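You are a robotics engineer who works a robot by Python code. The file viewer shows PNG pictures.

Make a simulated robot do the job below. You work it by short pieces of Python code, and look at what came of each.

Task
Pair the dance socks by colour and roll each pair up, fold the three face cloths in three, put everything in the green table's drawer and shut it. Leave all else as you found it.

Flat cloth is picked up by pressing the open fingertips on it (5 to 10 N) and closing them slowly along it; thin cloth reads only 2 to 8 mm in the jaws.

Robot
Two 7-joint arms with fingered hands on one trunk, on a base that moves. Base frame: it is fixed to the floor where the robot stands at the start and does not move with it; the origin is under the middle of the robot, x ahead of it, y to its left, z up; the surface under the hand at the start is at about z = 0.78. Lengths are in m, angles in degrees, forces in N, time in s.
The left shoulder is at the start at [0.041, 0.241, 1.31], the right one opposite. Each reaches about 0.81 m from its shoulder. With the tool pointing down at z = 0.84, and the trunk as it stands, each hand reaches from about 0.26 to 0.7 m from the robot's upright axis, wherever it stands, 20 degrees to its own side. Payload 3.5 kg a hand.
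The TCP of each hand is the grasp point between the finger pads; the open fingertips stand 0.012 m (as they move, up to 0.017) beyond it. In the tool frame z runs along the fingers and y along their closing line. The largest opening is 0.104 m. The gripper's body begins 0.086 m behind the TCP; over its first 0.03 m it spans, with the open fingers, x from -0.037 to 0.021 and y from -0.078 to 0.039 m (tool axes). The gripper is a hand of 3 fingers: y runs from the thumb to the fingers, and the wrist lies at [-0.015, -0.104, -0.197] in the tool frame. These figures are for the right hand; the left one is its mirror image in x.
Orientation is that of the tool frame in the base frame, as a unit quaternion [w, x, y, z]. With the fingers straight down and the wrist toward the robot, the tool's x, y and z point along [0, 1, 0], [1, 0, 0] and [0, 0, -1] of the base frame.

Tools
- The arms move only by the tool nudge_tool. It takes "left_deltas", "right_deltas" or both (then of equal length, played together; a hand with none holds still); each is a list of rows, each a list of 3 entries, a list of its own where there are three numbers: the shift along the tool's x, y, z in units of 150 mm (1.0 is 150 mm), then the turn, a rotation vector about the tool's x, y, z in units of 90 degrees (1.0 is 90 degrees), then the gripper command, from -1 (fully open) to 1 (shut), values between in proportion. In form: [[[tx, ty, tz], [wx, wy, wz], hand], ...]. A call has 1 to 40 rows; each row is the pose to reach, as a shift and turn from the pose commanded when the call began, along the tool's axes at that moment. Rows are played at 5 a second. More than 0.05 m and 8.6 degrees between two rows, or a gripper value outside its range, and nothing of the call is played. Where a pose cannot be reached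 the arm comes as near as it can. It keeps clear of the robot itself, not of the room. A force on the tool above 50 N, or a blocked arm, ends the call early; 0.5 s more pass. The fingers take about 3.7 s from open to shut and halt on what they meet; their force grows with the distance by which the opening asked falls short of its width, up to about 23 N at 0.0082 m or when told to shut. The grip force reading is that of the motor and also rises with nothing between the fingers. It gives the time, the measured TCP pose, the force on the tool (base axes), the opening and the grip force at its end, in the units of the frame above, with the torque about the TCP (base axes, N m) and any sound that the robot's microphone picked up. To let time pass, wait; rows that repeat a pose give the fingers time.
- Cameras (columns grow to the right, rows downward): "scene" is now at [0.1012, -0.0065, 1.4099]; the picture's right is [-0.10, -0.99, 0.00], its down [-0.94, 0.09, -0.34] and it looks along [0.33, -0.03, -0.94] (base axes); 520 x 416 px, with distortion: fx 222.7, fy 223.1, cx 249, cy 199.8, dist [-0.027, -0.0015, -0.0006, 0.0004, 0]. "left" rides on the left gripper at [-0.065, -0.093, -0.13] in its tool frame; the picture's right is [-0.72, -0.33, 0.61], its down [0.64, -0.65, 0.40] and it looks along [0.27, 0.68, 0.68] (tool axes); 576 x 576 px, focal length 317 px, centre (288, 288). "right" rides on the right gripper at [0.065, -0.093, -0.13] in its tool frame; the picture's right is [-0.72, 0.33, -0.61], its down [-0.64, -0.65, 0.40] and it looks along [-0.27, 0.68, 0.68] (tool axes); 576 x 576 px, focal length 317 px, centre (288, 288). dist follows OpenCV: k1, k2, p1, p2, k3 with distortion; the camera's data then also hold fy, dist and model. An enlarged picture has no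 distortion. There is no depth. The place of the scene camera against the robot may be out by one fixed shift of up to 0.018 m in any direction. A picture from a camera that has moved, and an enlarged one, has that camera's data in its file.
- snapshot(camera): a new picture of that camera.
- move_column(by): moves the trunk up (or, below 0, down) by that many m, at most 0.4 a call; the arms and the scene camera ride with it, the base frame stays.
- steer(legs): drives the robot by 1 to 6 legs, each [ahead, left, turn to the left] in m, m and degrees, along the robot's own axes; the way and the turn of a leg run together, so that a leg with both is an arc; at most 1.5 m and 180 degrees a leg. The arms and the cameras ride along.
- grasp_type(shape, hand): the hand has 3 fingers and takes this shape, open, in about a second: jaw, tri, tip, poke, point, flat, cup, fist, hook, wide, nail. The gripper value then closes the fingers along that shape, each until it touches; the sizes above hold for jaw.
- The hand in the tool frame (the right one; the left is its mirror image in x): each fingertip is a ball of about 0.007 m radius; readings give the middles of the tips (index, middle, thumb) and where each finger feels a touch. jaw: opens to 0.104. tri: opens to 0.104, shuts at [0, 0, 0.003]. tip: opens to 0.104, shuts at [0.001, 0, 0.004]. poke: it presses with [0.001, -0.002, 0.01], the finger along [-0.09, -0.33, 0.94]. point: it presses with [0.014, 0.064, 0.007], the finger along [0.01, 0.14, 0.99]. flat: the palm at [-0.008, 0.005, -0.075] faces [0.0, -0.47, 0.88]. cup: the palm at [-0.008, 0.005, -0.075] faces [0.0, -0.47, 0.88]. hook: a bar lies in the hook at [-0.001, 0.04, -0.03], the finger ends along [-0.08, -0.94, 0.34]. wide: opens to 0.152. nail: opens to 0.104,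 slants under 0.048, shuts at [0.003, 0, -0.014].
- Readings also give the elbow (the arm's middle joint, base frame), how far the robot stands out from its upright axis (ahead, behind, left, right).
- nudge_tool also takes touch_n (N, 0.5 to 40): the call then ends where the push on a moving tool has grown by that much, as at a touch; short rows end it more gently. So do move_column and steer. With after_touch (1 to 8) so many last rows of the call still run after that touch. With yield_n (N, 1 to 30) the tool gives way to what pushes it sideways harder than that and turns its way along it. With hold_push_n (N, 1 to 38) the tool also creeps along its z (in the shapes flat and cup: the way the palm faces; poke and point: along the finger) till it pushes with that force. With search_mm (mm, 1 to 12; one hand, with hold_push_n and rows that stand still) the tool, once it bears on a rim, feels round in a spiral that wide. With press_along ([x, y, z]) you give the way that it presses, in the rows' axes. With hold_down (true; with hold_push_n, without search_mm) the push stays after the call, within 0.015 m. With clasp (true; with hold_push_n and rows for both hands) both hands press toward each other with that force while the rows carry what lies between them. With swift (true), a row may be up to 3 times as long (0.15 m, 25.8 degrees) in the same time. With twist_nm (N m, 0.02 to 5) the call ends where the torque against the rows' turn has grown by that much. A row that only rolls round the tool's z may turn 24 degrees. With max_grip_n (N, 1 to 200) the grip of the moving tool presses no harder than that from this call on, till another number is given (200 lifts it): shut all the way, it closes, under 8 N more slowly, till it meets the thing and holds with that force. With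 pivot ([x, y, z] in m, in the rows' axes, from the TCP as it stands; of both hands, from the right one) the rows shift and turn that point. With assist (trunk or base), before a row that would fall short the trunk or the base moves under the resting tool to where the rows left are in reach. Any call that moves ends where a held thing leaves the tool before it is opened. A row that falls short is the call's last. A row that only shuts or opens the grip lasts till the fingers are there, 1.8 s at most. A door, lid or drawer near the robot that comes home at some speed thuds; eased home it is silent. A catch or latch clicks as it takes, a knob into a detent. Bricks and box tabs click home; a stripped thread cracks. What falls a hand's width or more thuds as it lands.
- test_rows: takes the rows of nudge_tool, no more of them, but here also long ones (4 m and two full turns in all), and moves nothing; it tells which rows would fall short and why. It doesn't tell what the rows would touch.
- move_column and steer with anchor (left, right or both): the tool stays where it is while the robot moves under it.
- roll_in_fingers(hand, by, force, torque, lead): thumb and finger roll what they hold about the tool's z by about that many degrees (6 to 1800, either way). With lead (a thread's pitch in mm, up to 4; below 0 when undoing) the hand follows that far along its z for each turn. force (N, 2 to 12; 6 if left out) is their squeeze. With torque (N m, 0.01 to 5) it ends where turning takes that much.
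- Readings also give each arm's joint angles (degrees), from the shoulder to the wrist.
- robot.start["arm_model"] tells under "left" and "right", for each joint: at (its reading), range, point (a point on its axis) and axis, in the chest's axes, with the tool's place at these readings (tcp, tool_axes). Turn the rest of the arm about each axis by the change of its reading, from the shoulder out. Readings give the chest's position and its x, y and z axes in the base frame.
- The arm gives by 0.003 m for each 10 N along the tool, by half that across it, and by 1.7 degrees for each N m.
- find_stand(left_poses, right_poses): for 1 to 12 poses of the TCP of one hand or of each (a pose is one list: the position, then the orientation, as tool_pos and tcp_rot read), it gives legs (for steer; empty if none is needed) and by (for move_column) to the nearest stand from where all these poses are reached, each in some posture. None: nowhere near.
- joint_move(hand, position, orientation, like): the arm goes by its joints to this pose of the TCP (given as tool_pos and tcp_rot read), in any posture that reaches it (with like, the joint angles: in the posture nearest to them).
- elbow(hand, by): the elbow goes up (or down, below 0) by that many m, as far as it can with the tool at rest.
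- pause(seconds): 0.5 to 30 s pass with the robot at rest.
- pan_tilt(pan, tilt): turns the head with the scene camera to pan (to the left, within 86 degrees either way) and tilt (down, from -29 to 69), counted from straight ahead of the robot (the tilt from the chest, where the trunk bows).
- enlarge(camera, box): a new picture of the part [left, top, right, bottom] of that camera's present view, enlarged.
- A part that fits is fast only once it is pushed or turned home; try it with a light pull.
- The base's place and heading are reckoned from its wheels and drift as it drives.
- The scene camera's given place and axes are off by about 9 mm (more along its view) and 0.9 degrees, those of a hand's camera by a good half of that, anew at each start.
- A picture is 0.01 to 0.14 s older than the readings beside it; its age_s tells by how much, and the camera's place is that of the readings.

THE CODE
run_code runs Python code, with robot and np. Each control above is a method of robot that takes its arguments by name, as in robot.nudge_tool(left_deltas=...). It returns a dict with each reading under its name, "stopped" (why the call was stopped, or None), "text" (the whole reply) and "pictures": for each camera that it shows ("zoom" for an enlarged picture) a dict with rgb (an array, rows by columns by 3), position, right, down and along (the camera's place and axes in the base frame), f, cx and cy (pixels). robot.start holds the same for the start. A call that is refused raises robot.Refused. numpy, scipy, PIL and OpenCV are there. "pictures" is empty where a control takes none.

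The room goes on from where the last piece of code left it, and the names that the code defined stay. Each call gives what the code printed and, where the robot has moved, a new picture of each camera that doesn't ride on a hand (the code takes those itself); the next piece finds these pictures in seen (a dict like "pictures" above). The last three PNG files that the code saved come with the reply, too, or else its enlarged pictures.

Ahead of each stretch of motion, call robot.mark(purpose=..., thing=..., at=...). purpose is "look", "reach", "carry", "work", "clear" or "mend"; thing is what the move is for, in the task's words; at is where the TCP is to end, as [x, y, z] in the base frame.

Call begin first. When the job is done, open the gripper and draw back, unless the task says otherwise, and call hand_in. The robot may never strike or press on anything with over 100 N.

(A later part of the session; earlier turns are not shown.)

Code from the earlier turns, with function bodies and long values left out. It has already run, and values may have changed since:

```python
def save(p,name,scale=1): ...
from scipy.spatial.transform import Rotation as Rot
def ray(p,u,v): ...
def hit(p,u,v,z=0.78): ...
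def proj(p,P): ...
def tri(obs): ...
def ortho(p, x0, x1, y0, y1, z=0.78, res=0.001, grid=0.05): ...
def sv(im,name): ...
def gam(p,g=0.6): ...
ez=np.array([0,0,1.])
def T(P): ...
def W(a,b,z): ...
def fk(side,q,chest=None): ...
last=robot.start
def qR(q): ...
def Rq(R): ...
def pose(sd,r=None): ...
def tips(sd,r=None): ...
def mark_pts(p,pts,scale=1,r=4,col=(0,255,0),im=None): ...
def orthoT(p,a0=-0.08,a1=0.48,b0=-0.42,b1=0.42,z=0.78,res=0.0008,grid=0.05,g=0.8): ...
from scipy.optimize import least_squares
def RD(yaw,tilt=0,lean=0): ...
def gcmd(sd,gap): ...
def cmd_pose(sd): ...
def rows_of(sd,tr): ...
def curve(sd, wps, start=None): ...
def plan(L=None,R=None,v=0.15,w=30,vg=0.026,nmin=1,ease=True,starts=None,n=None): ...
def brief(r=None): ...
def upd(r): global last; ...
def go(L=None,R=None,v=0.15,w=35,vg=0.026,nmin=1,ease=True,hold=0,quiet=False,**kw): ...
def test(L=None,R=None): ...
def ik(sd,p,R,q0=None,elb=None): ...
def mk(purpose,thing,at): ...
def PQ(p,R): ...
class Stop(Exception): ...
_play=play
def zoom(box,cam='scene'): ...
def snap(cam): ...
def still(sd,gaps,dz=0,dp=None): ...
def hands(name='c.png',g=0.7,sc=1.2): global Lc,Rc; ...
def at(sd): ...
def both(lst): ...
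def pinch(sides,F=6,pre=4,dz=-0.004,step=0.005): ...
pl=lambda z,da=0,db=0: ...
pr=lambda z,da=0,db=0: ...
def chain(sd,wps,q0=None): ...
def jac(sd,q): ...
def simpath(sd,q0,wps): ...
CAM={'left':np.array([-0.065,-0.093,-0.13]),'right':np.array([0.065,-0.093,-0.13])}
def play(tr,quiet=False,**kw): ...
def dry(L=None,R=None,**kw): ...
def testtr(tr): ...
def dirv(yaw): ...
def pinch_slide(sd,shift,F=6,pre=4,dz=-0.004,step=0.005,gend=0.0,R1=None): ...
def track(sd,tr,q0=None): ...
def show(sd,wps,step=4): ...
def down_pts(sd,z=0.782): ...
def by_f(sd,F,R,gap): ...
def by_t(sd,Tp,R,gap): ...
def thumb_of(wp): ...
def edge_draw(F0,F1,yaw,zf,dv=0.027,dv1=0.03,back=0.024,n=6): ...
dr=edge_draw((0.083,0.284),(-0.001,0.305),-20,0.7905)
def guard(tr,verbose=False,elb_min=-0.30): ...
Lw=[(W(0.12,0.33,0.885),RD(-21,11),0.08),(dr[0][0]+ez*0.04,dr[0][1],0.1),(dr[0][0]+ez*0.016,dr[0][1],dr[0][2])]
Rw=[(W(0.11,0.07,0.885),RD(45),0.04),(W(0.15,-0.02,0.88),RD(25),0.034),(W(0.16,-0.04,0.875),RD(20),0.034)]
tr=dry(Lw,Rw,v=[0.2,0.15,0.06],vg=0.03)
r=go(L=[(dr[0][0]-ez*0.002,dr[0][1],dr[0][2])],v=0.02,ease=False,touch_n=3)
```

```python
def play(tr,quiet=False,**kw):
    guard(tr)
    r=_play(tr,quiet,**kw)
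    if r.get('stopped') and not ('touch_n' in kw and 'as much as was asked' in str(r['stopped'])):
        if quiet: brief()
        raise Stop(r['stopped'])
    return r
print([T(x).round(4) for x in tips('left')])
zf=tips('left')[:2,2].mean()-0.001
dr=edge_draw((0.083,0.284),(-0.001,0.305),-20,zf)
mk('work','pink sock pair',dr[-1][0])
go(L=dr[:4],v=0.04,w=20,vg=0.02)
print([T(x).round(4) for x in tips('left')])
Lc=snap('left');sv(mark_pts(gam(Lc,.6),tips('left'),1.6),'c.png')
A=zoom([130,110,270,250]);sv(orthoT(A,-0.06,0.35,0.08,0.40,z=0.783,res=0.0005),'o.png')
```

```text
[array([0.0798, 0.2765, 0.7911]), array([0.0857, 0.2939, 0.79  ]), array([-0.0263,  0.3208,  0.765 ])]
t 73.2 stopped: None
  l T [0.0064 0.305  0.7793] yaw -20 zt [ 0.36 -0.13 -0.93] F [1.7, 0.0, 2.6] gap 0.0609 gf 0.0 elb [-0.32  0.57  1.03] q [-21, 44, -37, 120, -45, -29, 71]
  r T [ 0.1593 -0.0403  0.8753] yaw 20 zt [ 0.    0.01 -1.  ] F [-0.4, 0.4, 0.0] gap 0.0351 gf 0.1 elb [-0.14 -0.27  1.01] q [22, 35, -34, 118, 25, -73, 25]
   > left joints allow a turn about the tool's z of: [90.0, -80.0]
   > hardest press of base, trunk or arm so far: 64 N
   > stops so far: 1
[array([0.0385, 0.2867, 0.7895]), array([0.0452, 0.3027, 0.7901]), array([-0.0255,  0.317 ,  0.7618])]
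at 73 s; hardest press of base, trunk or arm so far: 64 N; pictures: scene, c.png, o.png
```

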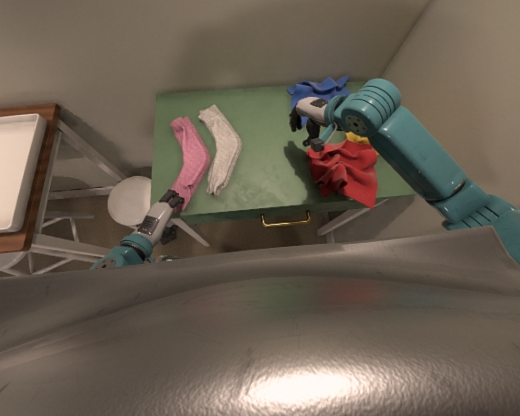

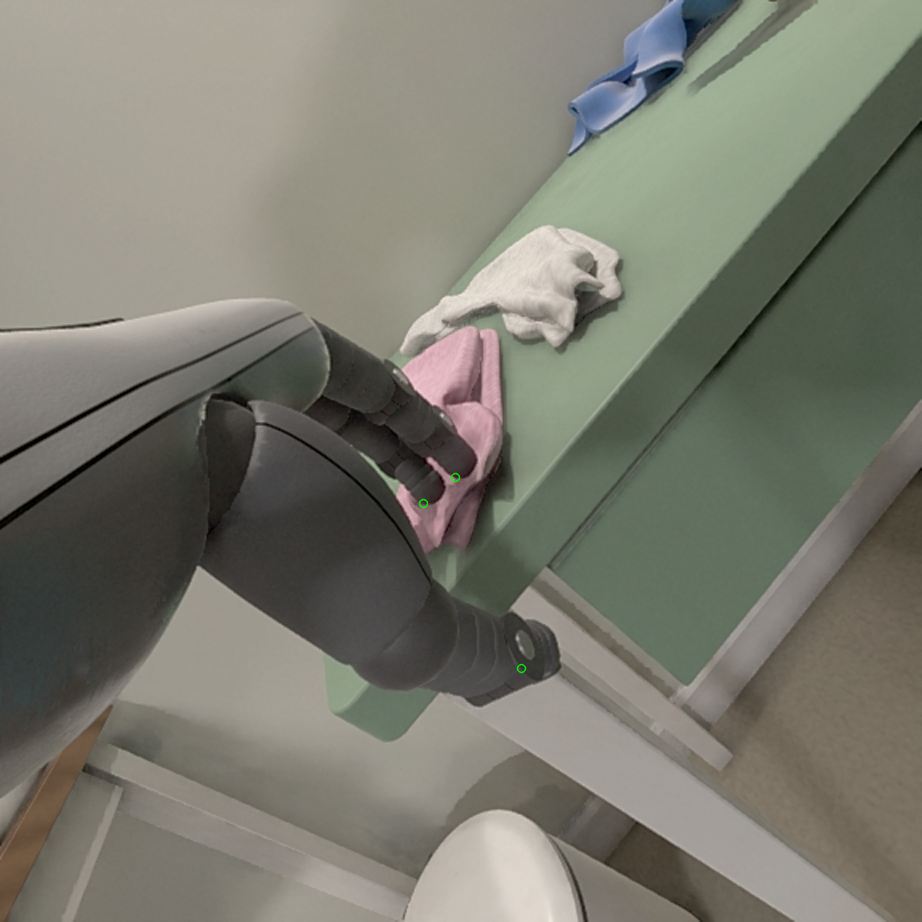

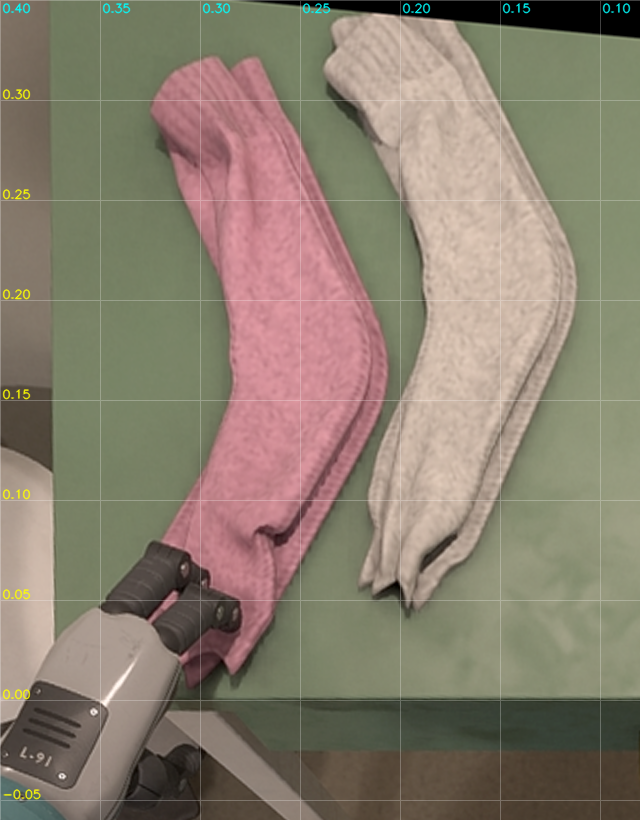

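```python
go(L=dr[4:],v=0.04,w=20,vg=0.02)
print([T(x).round(4) for x in tips('left')])
Lc=snap('left');sv(mark_pts(gam(Lc,.6),tips('left'),1.6),'c.png')
save(gam(zoom([140,170,220,240]),0.6),'a.png',1.5)
```

```text
t 76.1 stopped: None
  l T [-0.0161  0.3087  0.7775] yaw -20 zt [ 0.71 -0.26 -0.65] F [2.1, 1.5, 0.3] gap 0.026 gf 0.1 elb [-0.34  0.55  1.03] q [-24, 40, -43, 98, -127, -46, 145]
  r T [ 0.1593 -0.0402  0.8754] yaw 20 zt [ 0.    0.01 -1.  ] F [0.0, 0.1, -0.3] gap 0.0351 gf 0.1 elb [-0.14 -0.27  1.01] q [22, 35, -34, 118, 25, -73, 25]
   > left joints allow a turn about the tool's z of: [250.0, -130.0]
   > hardest press of base, trunk or arm so far: 64 N
   > stops so far: 1
[array([-0.0057,  0.2984,  0.7883]), array([0.0025, 0.3141, 0.7913]), array([-0.024 ,  0.3103,  0.765 ])]
at 76 s; hardest press of base, trunk or arm so far: 64 N; pictures: scene, c.png, a.png
```

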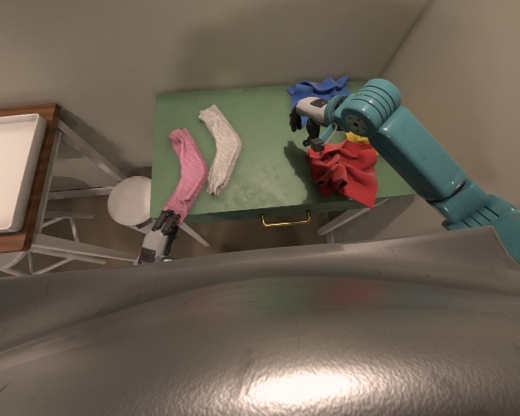

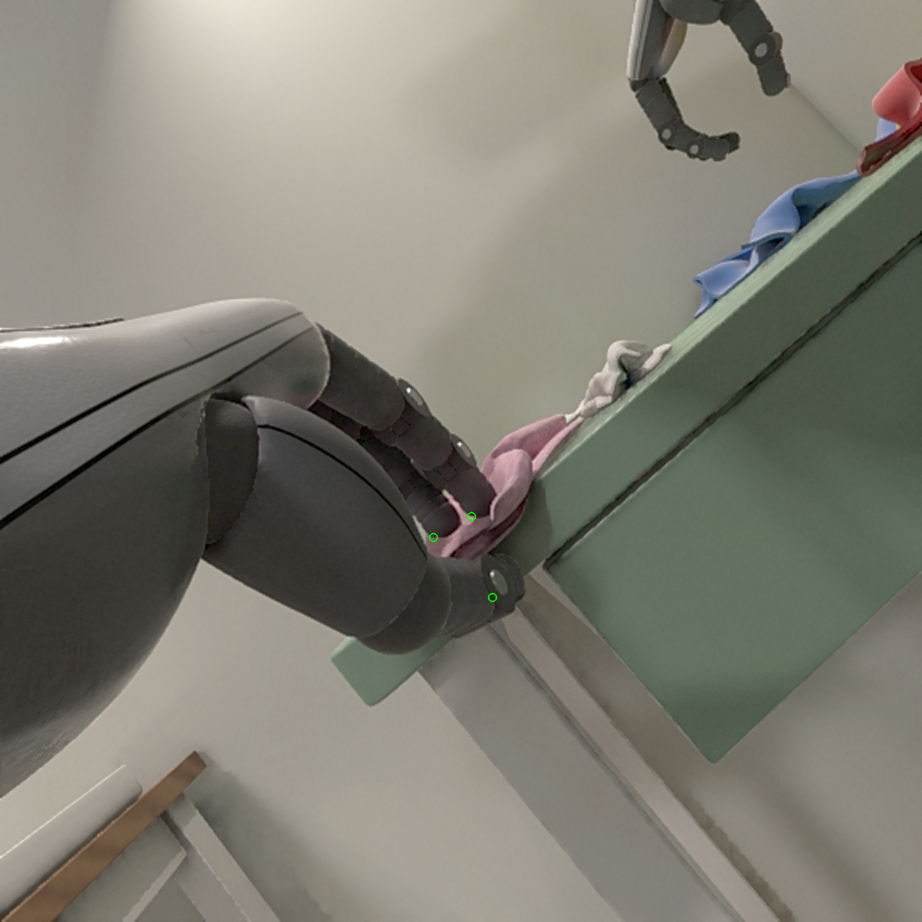

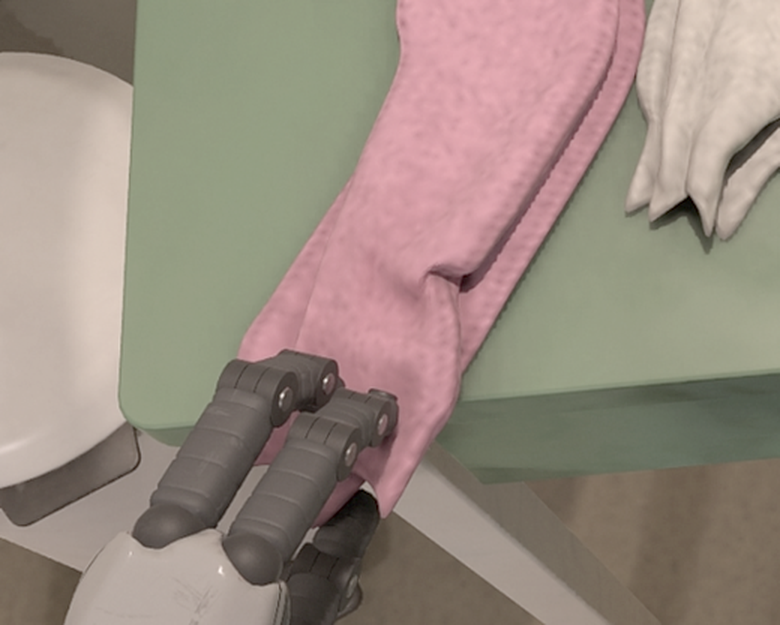

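```python
R_=dr[-1][1]
wp=by_f('left',W(-0.004,0.3055,zf+0.001),R_,0.002)
go(L=[(wp[0],R_,0.0)],vg=0.018,hold=2,max_grip_n=12)
print(last['left_fingertips'])
Lc=snap('left');save(gam(zoom([220,250,400,430],'left'),0.6),'c.png',1.5)
save(gam(zoom([140,170,220,240]),0.6),'a.png',1.5)
```

```text
t 78.9 stopped: None
  l T [-0.0122  0.3066  0.7879] yaw -20 zt [ 0.72 -0.26 -0.64] F [2.0, 1.7, 2.8] gap 0.0 gf 12.0 elb [-0.34  0.55  1.03] q [-24, 41, -43, 100, -126, -45, 144]
  r T [ 0.1592 -0.0403  0.8753] yaw 20 zt [ 0.    0.01 -1.  ] F [-0.1, 0.1, -0.1] gap 0.0351 gf 0.0 elb [-0.14 -0.27  1.01] q [22, 35, -34, 118, 25, -73, 25]
   > left_mean force: [1.48, 1.66, 2.56]
   > right_mean force: [-0.18, 0.1, -0.12]
   > left joints allow a turn about the tool's z of: [250.0, -120.0]
   > hardest press of base, trunk or arm so far: 64 N
   > stops so far: 1
[[-0.0074, 0.0063, 0.0047], [0.0106, 0.0055, 0.0051], [-0.0006, -0.0075, 0.0043]]
at 79 s; hardest press of base, trunk or arm so far: 64 N; pictures: scene, c.png, a.png
```

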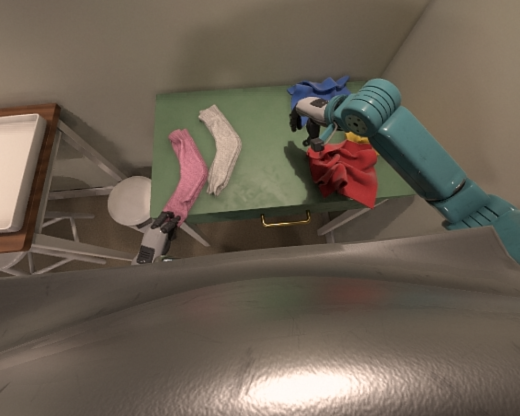

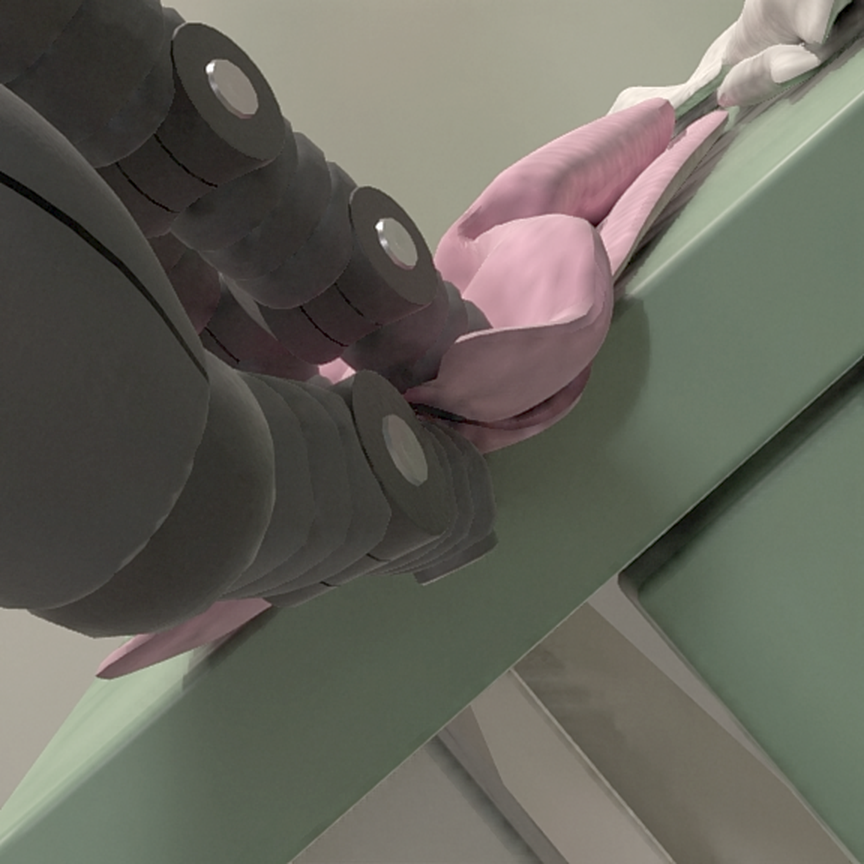

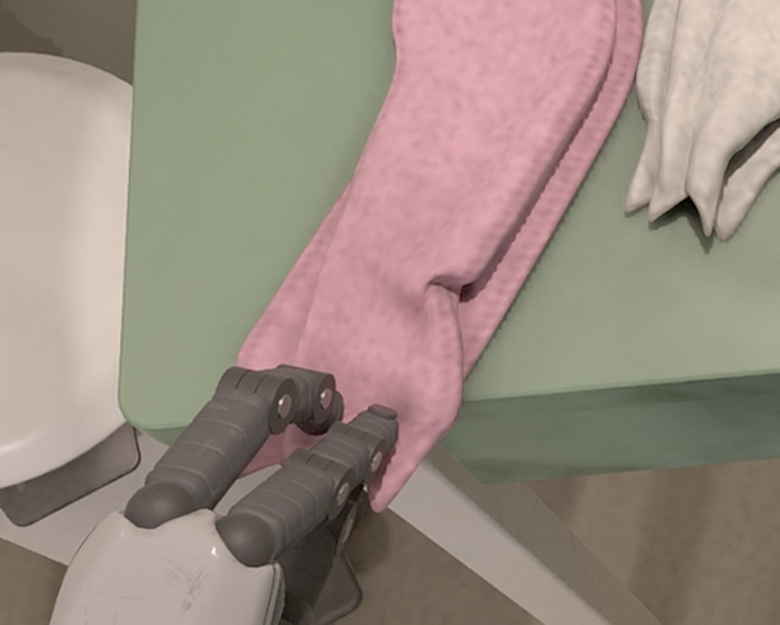

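```python
p0=pose('left')[0];uu=dirv(-22)
tr=plan(L=[(p0+ez*0.012+uu*0.002,RD(-20,42),0),(p0+ez*0.024+uu*0.01,RD(-21,22),0)],v=0.04,w=30)
tr['left']=still('left',[0,0])+tr['left']
mk('work','pink sock pair',p0+uu*0.08+ez*0.015)
play(tr,max_grip_n=200)
print(last['left_fingertips'])
Lc=snap('left');save(gam(zoom([200,200,440,440],'left'),0.6),'c.png',1.5)
save(gam(zoom([140,160,220,240]),0.6),'a.png',1.5)
```

```text
t 81.4 stopped: None
  l T [-0.0027  0.3037  0.8111] yaw -21 zt [ 0.35 -0.13 -0.93] F [0.5, 1.1, -0.3] gap 0.0 gf 22.8 elb [-0.33  0.58  1.05] q [-25, 46, -34, 128, -38, -33, 63]
  r T [ 0.1592 -0.0403  0.8754] yaw 20 zt [ 0.    0.01 -1.  ] F [0.1, 0.5, -0.1] gap 0.0351 gf 0.1 elb [-0.14 -0.27  1.01] q [22, 36, -34, 118, 25, -73, 25]
   > left joints allow a turn about the tool's z of: [90.0, -60.0]
   > hardest press of base, trunk or arm so far: 64 N
   > stops so far: 1
[[-0.0074, 0.0063, 0.0047], [0.0078, 0.0074, 0.0047], [0.0013, -0.0069, 0.0032]]
at 81 s; hardest press of base, trunk or arm so far: 64 N; pictures: scene, c.png, a.png
```

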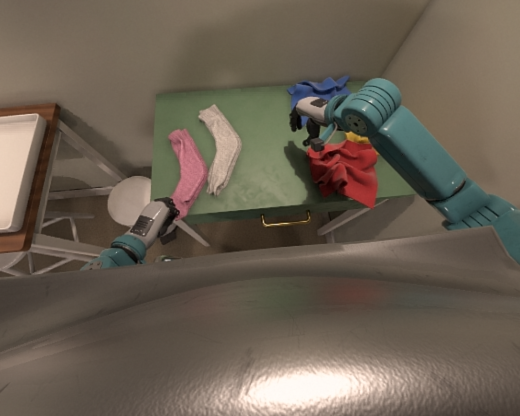

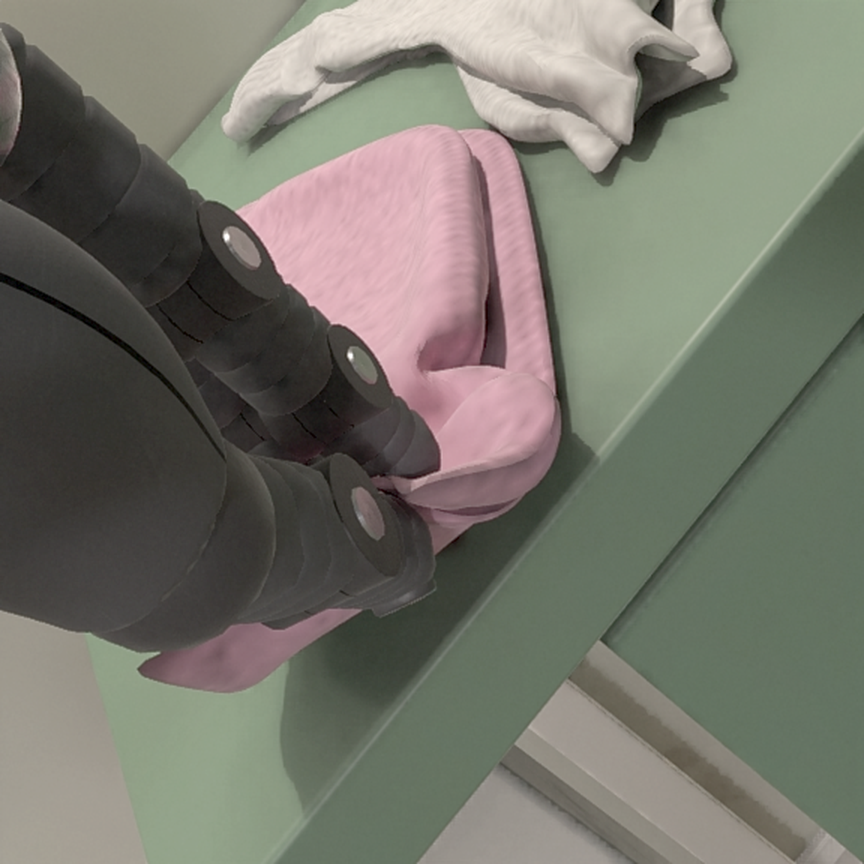

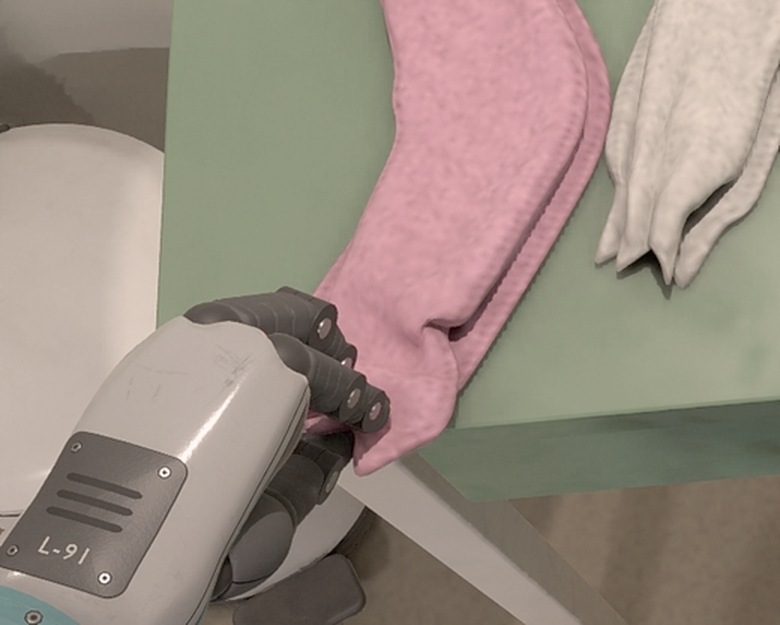

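```python
p0=pose('left')[0]*[1,1,0];uu=dirv(-24)
Lw=[(p0+uu*0.012+ez*0.818,RD(-22,-5),0),(p0+uu*0.032+ez*0.82,RD(-23,-32),0),(p0+uu*0.052+ez*0.813,RD(-24,-55),0)]
tr=dry(Lw,v=0.05,w=32);testtr(tr);play(tr)
print(last['left_fingertips'])
def lookL(box=(140,140,240,230)):
    save(gam(zoom([200,200,480,480],'left'),0.6),'c.png',1.5)
    save(gam(zoom(box),0.6),'a.png',1.7)
lookL()
```

```text
left n 14 elbow b 0.45..0.59 zmin 1.01 wrist amax 0.14 bmin 0.25 zmin 0.96 cam zmin 0.905 err 0.000 qmin [ -21   18  -52   86  -32 -111   24] qmax [ 39  50 -37 134  44 -37  60]
every row is in reach
t 84.6 stopped: None
  l T [0.0449 0.2818 0.8127] yaw -24 zt [-0.75  0.33 -0.57] F [0.2, -0.3, 2.9] gap 0.0 gf 22.8 elb [-0.05  0.46  1.03] q [43, 21, -59, 85, 50, -107, 28]
  r T [ 0.1592 -0.0401  0.8749] yaw 20 zt [ 0.    0.01 -1.  ] F [0.0, 0.3, -0.1] gap 0.0351 gf 0.0 elb [-0.14 -0.27  1.01] q [22, 35, -34, 118, 25, -73, 25]
   > left joints allow a turn about the tool's z of: [80.0, -100.0]
   > hardest press of base, trunk or arm so far: 64 N
   > stops so far: 1
[[-0.0074, 0.0063, 0.0047], [0.0078, 0.0074, 0.0047], [0.0013, -0.0069, 0.0032]]
at 85 s; hardest press of base, trunk or arm so far: 64 N; pictures: scene, c.png, a.png
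```

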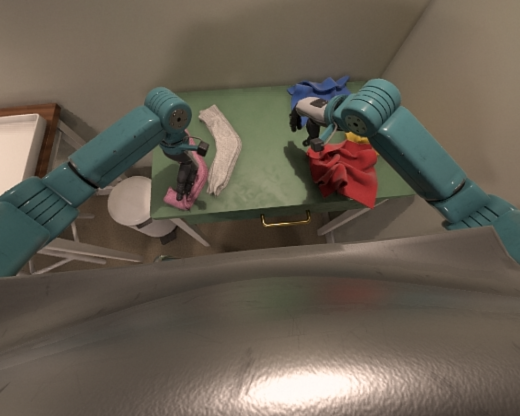

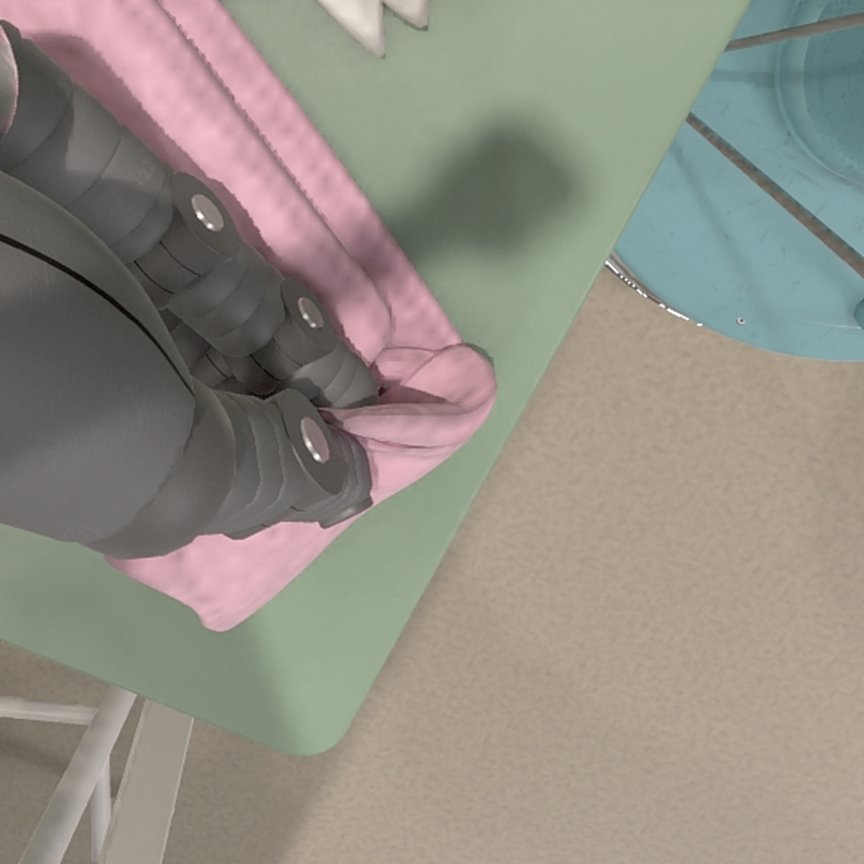

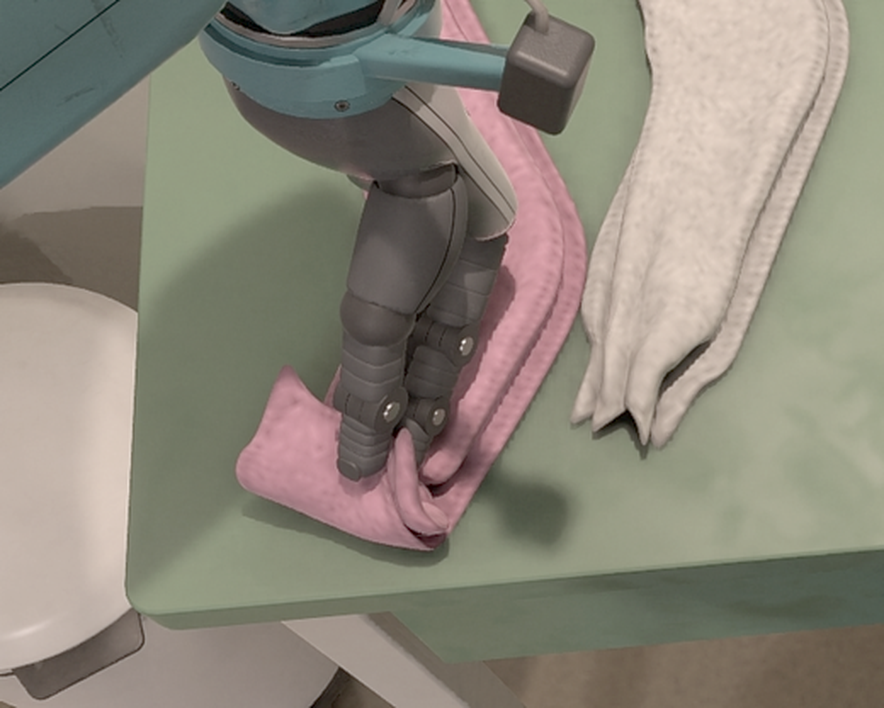

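```python
p0=pose('left')[0];uu=dirv(-24)
R_=RD(-24,-55);p1=p0+uu*0.012+ez*0.002
yv=R_[:,1]
Lw=[(p0+uu*0.004+ez*0.003,R_,0),(p1,R_,0),(p1-yv*0.007,R_,0.014),(p1-yv*0.007+uu*0.028+ez*0.004,RD(-24,-50),0.02),(p1+uu*0.03+ez*0.035,RD(-24,-30),0.03)]
tr=dry(Lw,v=0.05,w=32,vg=0.02);testtr(tr);play(tr)
lookL()
```

```text
left n 12 elbow b 0.45..0.50 zmin 1.03 wrist amax 0.16 bmin 0.25 zmin 1.01 cam zmin 0.965 err 0.000 qmin [  41   19  -59   82   42 -108   26] qmax [ 46  29 -55 107  51 -96  33]
every row is in reach
t 87.5 stopped: None
  l T [0.0834 0.2646 0.8505] yaw -24 zt [-0.46  0.2  -0.87] F [-0.4, -0.3, 1.4] gap 0.0288 gf 0.1 elb [-0.06  0.51  1.05] q [44, 31, -60, 107, 45, -94, 36]
  r T [ 0.1593 -0.0403  0.8752] yaw 20 zt [ 0.    0.01 -1.  ] F [-0.1, 0.6, -0.5] gap 0.0351 gf 0.1 elb [-0.14 -0.27  1.01] q [22, 36, -34, 118, 25, -73, 25]
   > left joints allow a turn about the tool's z of: [120.0, -150.0]
   > hardest press of base, trunk or arm so far: 64 N
   > stops so far: 1
at 87 s; hardest press of base, trunk or arm so far: 64 N; pictures: scene, c.png, a.png
```

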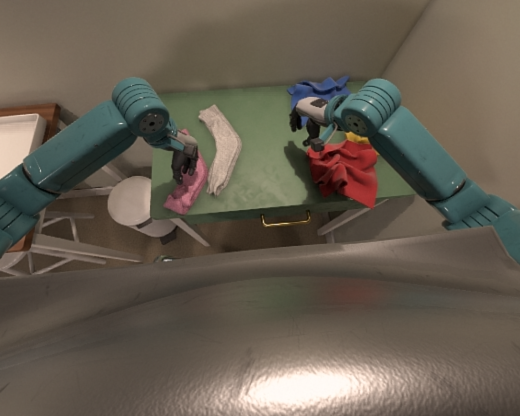

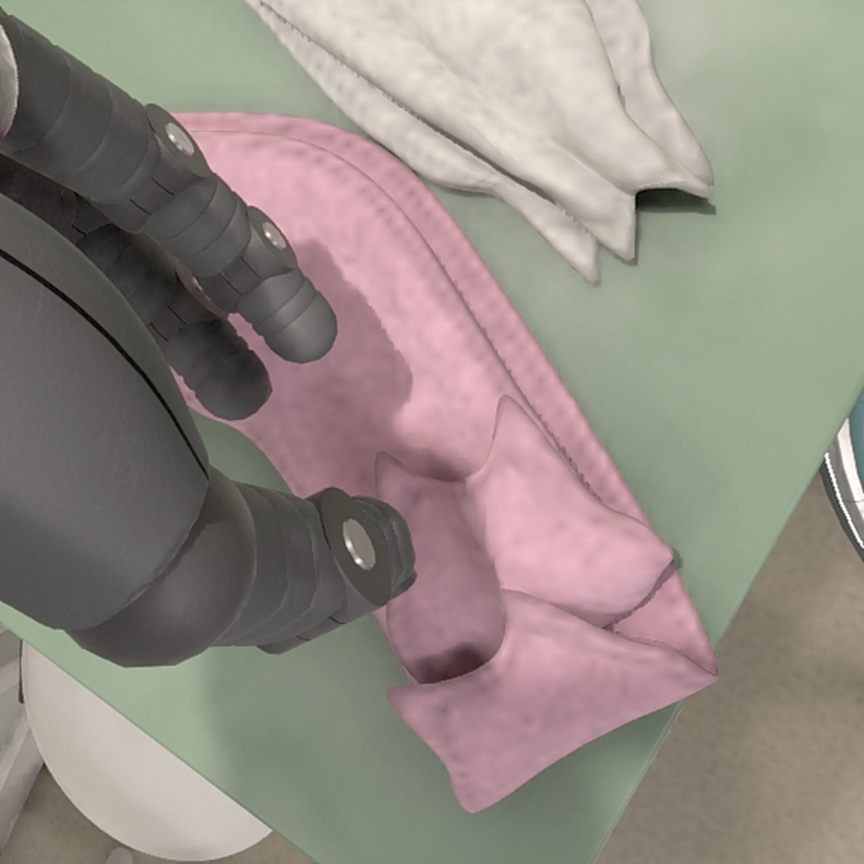

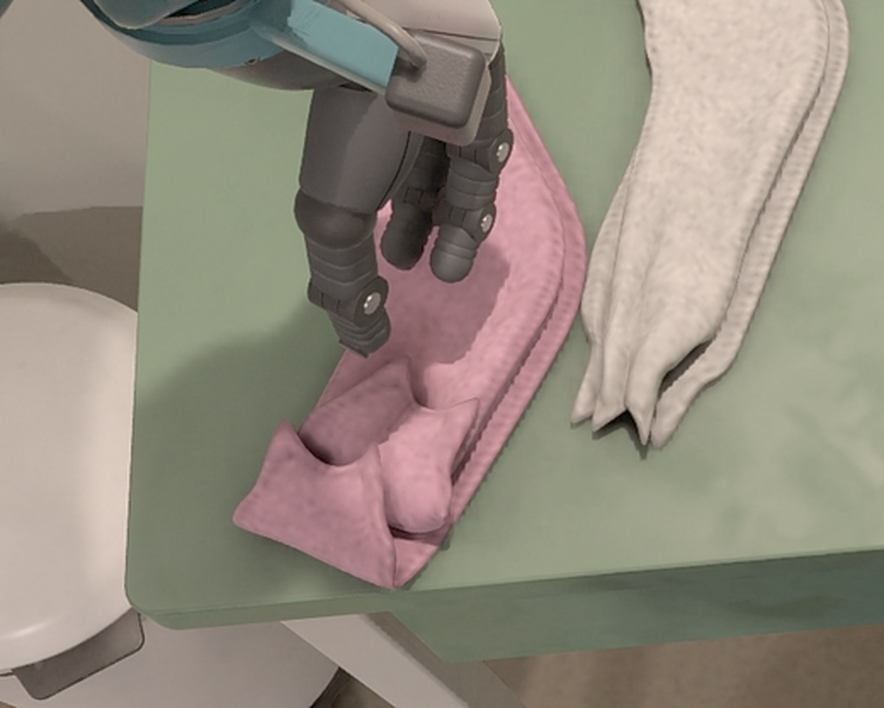

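```python
ZL=zoom([200,200,480,480],'left');ZS=zoom((140,140,240,230));lastA=dict(last)
print(proj(ZL,tips('left'))*1.5, proj(ZS,tips('left'))*1.7)
corr=[((507,397),(478,400)),((381,455),(404,360)),((507,590),(378,446)),((390,690),(287,422)),((470,808),(235,520)),((716,676),(396,587)),((597,283),(577,424)),((631,262),(595,431)),((711,197),(645,440))]
def adj(p,d,Rt=None):
    # d: rotation (rad) and shift (m) in the camera's own axes
    q=dict(p);M=np.array([p['right'],p['down'],p['along']],float).T
    q['position']=np.array(p['position'],float)+M@d[3:6];M2=M@Rot.from_rotvec(d[:3]).as_matrix()
    q['right'],q['down'],q['along']=M2[:,0],M2[:,1],M2[:,2];return q
def raydist(p,uv,P):
    o,d=ray(p,*uv);return np.cross(P-o,d)
def res(x):
    pl_=adj(ZL,x[:6]);ps=adj(ZS,x[6:12]);e=[]
    for a_,b_ in corr:
        P,_=tri([(pl_,a_[0]/1.5,a_[1]/1.5),(ps,b_[0]/1.7,b_[1]/1.7)])
        e+=list(raydist(pl_,(a_[0]/1.5,a_[1]/1.5),P)/0.0007)
    tp=tips('left',lastA)
    for i,uv in enumerate([(297,322),(230,380)]): e+=list(raydist(pl_,(uv[0]/1.5,uv[1]/1.5),tp[i])/0.0007)
    for i,uv in enumerate([(452,260),(403,246)]): e+=list(raydist(ps,(uv[0]/1.7,uv[1]/1.7),tp[i])/0.001)
    e+=list(x[:3]/0.009)+list(x[3:6]/0.004)+list(x[6:9]/0.012)+list(x[9:12]/0.008)
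    return np.array(e)
sol=least_squares(res,np.zeros(12));x=sol.x;print(np.degrees(x[:3]).round(2),x[3:6].round(4),np.degrees(x[6:9]).round(2),x[9:].round(4),sol.cost)
for a_,b_ in corr:
    P,e=tri([(adj(ZL,x[:6]),a_[0]/1.5,a_[1]/1.5),(adj(ZS,x[6:]),b_[0]/1.7,b_[1]/1.7)]);print(T(P).round(4),np.round(e,4))
```

```text
[[281.95471631 360.53533611]
 [222.33298678 413.30650272]
 [342.57248765 573.08529243]] [[440.29213311 260.79523171]
 [394.2923115  247.57040382]
 [355.81156728 325.00785722]]
[-0.33 -0.11 -0.14] [-0.0019  0.0058  0.001 ] [-0.09 -0.07  0.18] [-0.0031 -0.0001  0.0011] 4.16957568542734
[0.0573 0.2504 0.8087] [0.0003 0.0003]
[0.0752 0.275  0.8064] [0.0008 0.0008]
[0.0402 0.2812 0.8185] [0.0002 0.0002]
[0.0505 0.31   0.8212] [0.0004 0.0004]
[0.0262 0.3334 0.7991] [0.0002 0.0002]
[-0.0015  0.2812  0.7974] [0.0001 0.0001]
[0.0533 0.2218 0.7889] [0.0004 0.0004]
[0.0489 0.215  0.7921] [0.0001 0.0001]
[0.0411 0.1972 0.7996] [0.0001 0.0001]
at 87 s; hardest press of base, trunk or arm so far: 64 N; pictures: 179_zoom.png, 180_zoom.png
```

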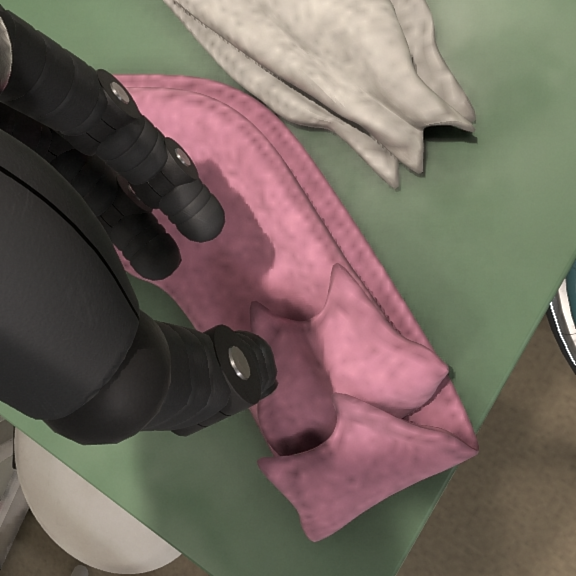

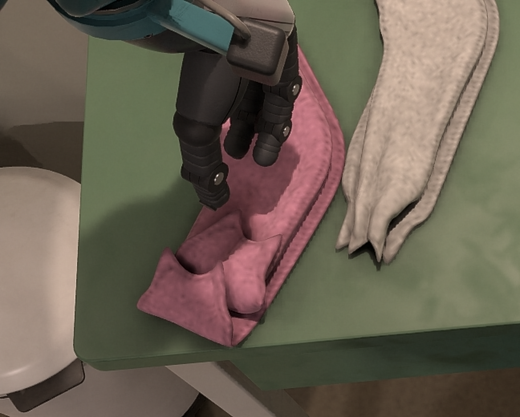

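```python
CAL={'left':x[:6].copy(),'scene':x[6:].copy(),'right':np.zeros(6)}
def zoom(box,cam='scene'): return adj(robot.enlarge(camera=cam,box=[int(v) for v in box])['pictures']['zoom'],CAL[cam])
def snap(cam): return adj(robot.snapshot(camera=cam)['pictures'][cam],CAL[cam])
def lookL(box=(140,140,240,230),lbox=(200,200,480,480)):
    global ZL,ZS
    ZL=zoom(lbox,'left');ZS=zoom(box)
    save(gam(ZL,0.6),'c.png',1.5);save(gam(ZS,0.6),'a.png',1.7)
def t3(a_,b_): 
    P,e=tri([(ZL,a_[0]/1.5,a_[1]/1.5),(ZS,b_[0]/1.7,b_[1]/1.7)]);print(T(P).round(4),np.round(e,4));return T(P)
ZS=adj(ZS,CAL['scene']);print([T(hit(ZS,u_/1.7,v_/1.7,0.7795)).round(4) for u_,v_ in[(200,608),(500,579),(880,547),(140,300)]])
dr=edge_draw((0.034,0.295),(0.001,0.305),-24,0.797,dv=0.032,dv1=0.034,back=0.028,n=3)
for w_ in dr: print(T(w_[0]).round(3),round(w_[2],3),T(thumb_of(w_)).round(3))
mk('reach','pink sock pair',dr[0][0])
w0=dr[0]
Lw=[(W(0.045,0.29,0.852),RD(-24,-2),0.045),(w0[0]+ez*0.04-dirv(-24)*0.005,w0[1],w0[2]),(w0[0]+ez*0.006,w0[1],w0[2])]
tr=dry(Lw,v=[0.1,0.1,0.05],w=38);testtr(tr);play(tr)
r=go(L=[(w0[0]-ez*0.008,w0[1],w0[2])],v=0.02,ease=False,touch_n=3)
print([T(x).round(4) for x in tips('left')])
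lookL()
```

```text
[array([0.0032, 0.3518, 0.7795]), array([0.0034, 0.2509, 0.7795]), array([0.0021, 0.1218, 0.7795]), array([0.1204, 0.3775, 0.7795])]
[0.002 0.307 0.784] 0.059 [-0.028  0.321  0.766]
[-0.004  0.308  0.784] 0.048 [-0.028  0.319  0.765]
[-0.01   0.309  0.783] 0.039 [-0.028  0.317  0.764]
[-0.016  0.31   0.783] 0.03 [-0.028  0.316  0.764]
left n 12 elbow b 0.52..0.62 zmin 1.05 wrist amax 0.08 bmin 0.28 zmin 0.92 cam zmin 0.868 err 0.000 qmin [-14  34 -60 112 -59 -91  37] qmax [ 42  61 -50 137  42 -33  91]
every row is in reach
t 90.3 stopped: None
  l T [0.0012 0.3075 0.7896] yaw -24 zt [ 0.4  -0.17 -0.9 ] F [1.0, 1.0, 0.4] gap 0.0571 gf 0.1 elb [-0.28  0.6   1.06] q [-13, 54, -50, 121, -60, -33, 91]
  r T [ 0.1592 -0.0402  0.8754] yaw 20 zt [ 0.    0.01 -1.  ] F [-0.1, 0.2, -0.8] gap 0.0351 gf 0.1 elb [-0.14 -0.27  1.01] q [22, 35, -34, 118, 25, -73, 25]
   > left joints allow a turn about the tool's z of: [90.0, -120.0]
   > hardest press of base, trunk or arm so far: 64 N
   > stops so far: 1
t 91.8 stopped: stopped in row 4 (left hand): the force on the tool changed by as much as was asked; the commanded pose now lies on the row's line, as far along as the tool got
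  l T [0.0021 0.307  0.782 ] yaw -24 zt [ 0.4  -0.18 -0.9 ] F [1.2, 1.4, 1.4] gap 0.0588 gf 0.0 elb [-0.29  0.6   1.05] q [-13, 53, -50, 119, -62, -32, 93]
  r T [ 0.1592 -0.0402  0.8753] yaw 20 zt [ 0.    0.01 -1.  ] F [-0.2, 0.0, -0.4] gap 0.0351 gf 0.1 elb [-0.14 -0.27  1.01] q [22, 35, -34, 118, 25, -73, 25]
   > left joints allow a turn about the tool's z of: [100.0, -110.0]
   > hardest press of base, trunk or arm so far: 64 N
   > stops so far: 1
   > stopped in row 4 (left hand): the force on the tool changed by as much as was asked; the commanded pose now lies on the row's line, as far along as the tool got
[array([0.0317, 0.2875, 0.7952]), array([0.0392, 0.3026, 0.7945]), array([-0.027 ,  0.3207,  0.763 ])]
at 92 s; hardest press of base, trunk or arm so far: 64 N; pictures: scene, c.png, a.png
```

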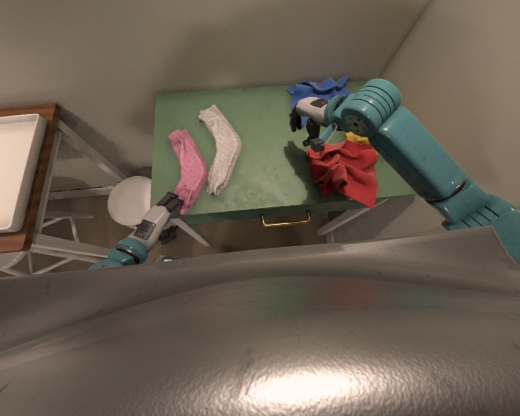

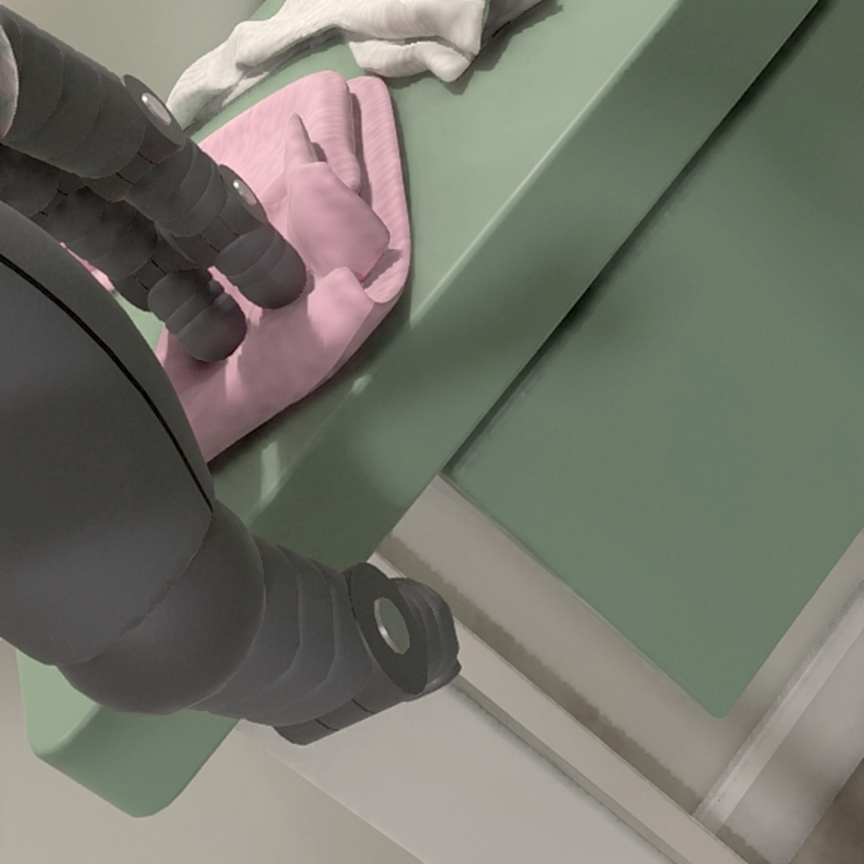

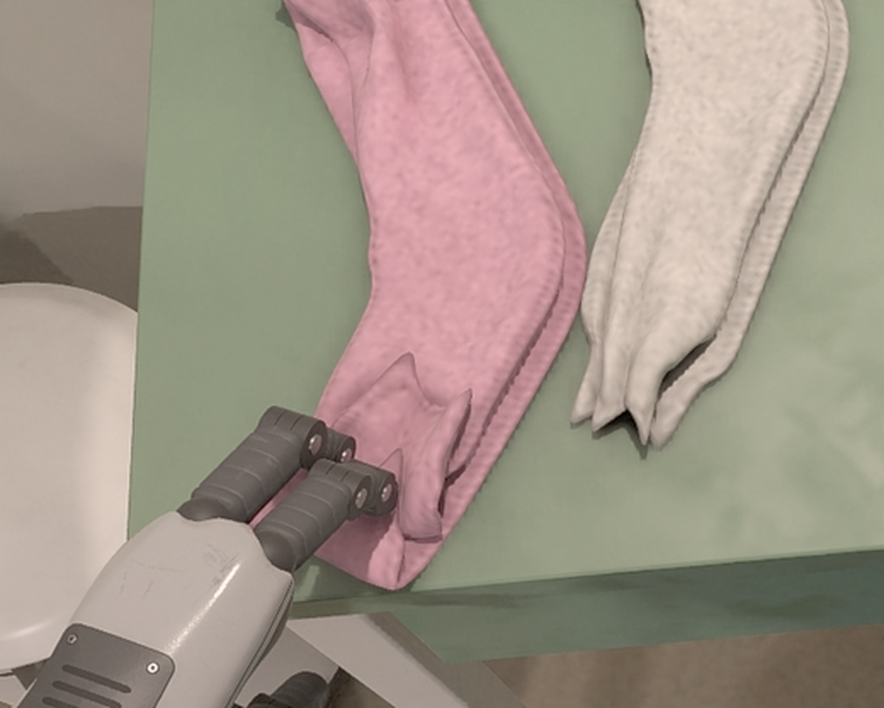

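```python
dr=edge_draw((0.044,0.290),(0.0,0.303),-24,0.7945,dv=0.032,dv1=0.035,back=0.026,n=4)
mk('work','pink sock pair',dr[-1][0])
p0,R0_=cmd_pose('left')
Lw=[((p0+dr[0][0])/2+ez*0.006,R0_,0.063),dr[0]]+dr[1:]
go(L=Lw,v=0.04,w=22,vg=0.02)
print([T(x).round(4) for x in tips('left')])
lookL((140,160,230,245))
```

```text
t 95.1 stopped: None
  l T [-0.0166  0.3076  0.7786] yaw -24 zt [ 0.71 -0.32 -0.63] F [1.6, 1.7, -0.7] gap 0.0298 gf 0.0 elb [-0.3   0.57  1.03] q [-14, 47, -57, 96, -122, -53, 145]
  r T [ 0.1592 -0.0402  0.8753] yaw 20 zt [ 0.    0.01 -1.  ] F [0.0, 0.1, -0.4] gap 0.0351 gf 0.0 elb [-0.14 -0.27  1.01] q [22, 35, -34, 118, 25, -73, 25]
   > left joints allow a turn about the tool's z of: [180.0, -200.0]
   > hardest press of base, trunk or arm so far: 64 N
   > stops so far: 1
[array([-0.0026,  0.2954,  0.7929]), array([0.004 , 0.3116, 0.7929]), array([-0.0273,  0.3124,  0.7589])]
at 95 s; hardest press of base, trunk or arm so far: 64 N; pictures: scene, c.png, a.png
```

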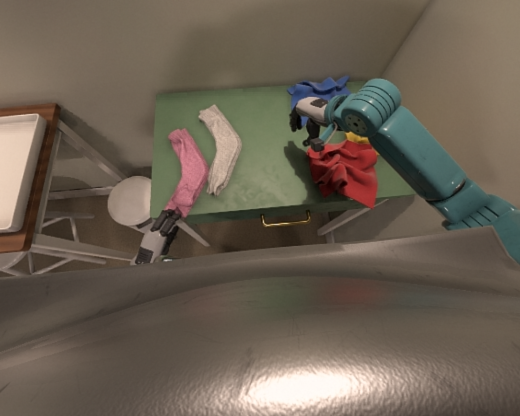

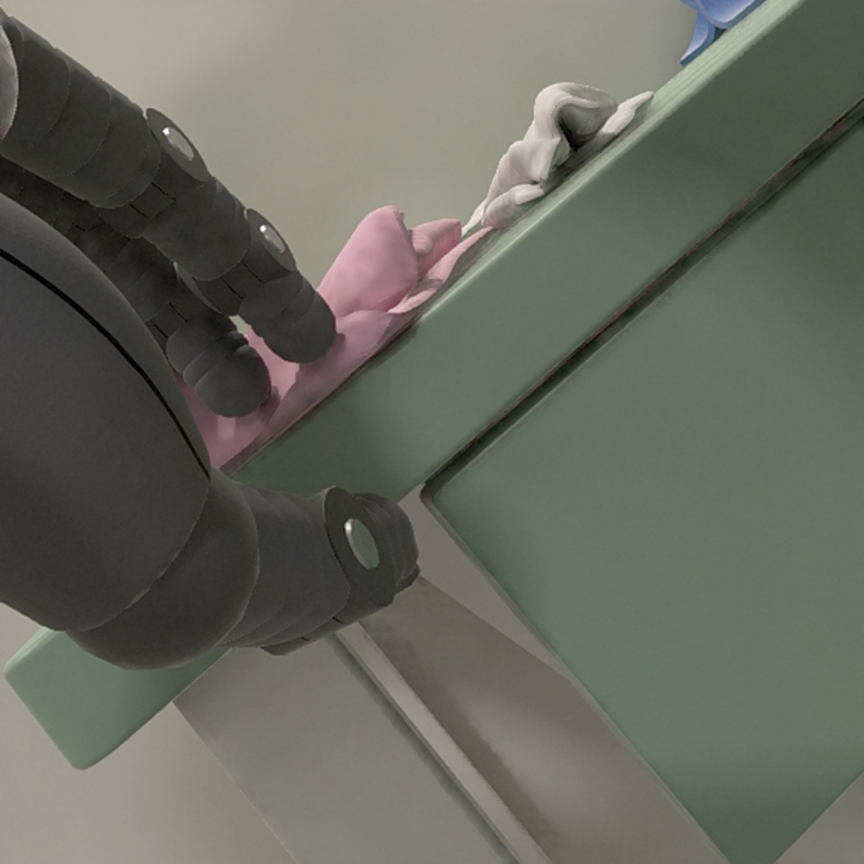

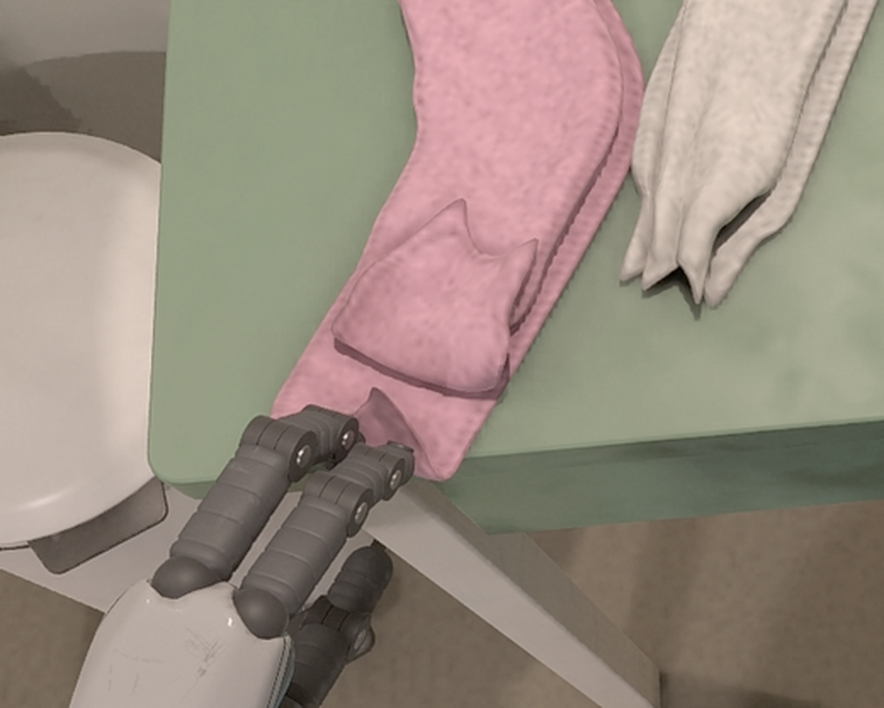

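```python
def hS(u_,v_,z,s=1.7,p=None): return T(hit(p or ZS,u_/s,v_/s,z)).round(4)
for n,uv,z_ in[('inner fold L',(335,338),.797),('inner fold R',(503,388),.797),('inner tip L',(462,200),.803),('inner tip R',(536,240),.805),('outer fold L',(270,418),.787),('outer fold R',(442,480),.787),('outer tip',(372,388),.80)]: print(n,hS(*uv,z_))
A=zoom([130,90,270,250]);sv(orthoT(A,-0.06,0.35,0.08,0.40,z=0.787,res=0.0005),'o.png')
```

```text
inner fold L [0.0399 0.3126 0.797 ]
inner fold R [0.018  0.2598 0.797 ]
inner tip L [0.0809 0.2708 0.803 ]
inner tip R [0.0638 0.2469 0.805 ]
outer fold L [0.0187 0.3359 0.787 ]
outer fold R [-0.007   0.2816  0.787 ]
outer tip [0.021  0.2998 0.8   ]
at 95 s; hardest press of base, trunk or arm so far: 64 N; pictures: o.png
```

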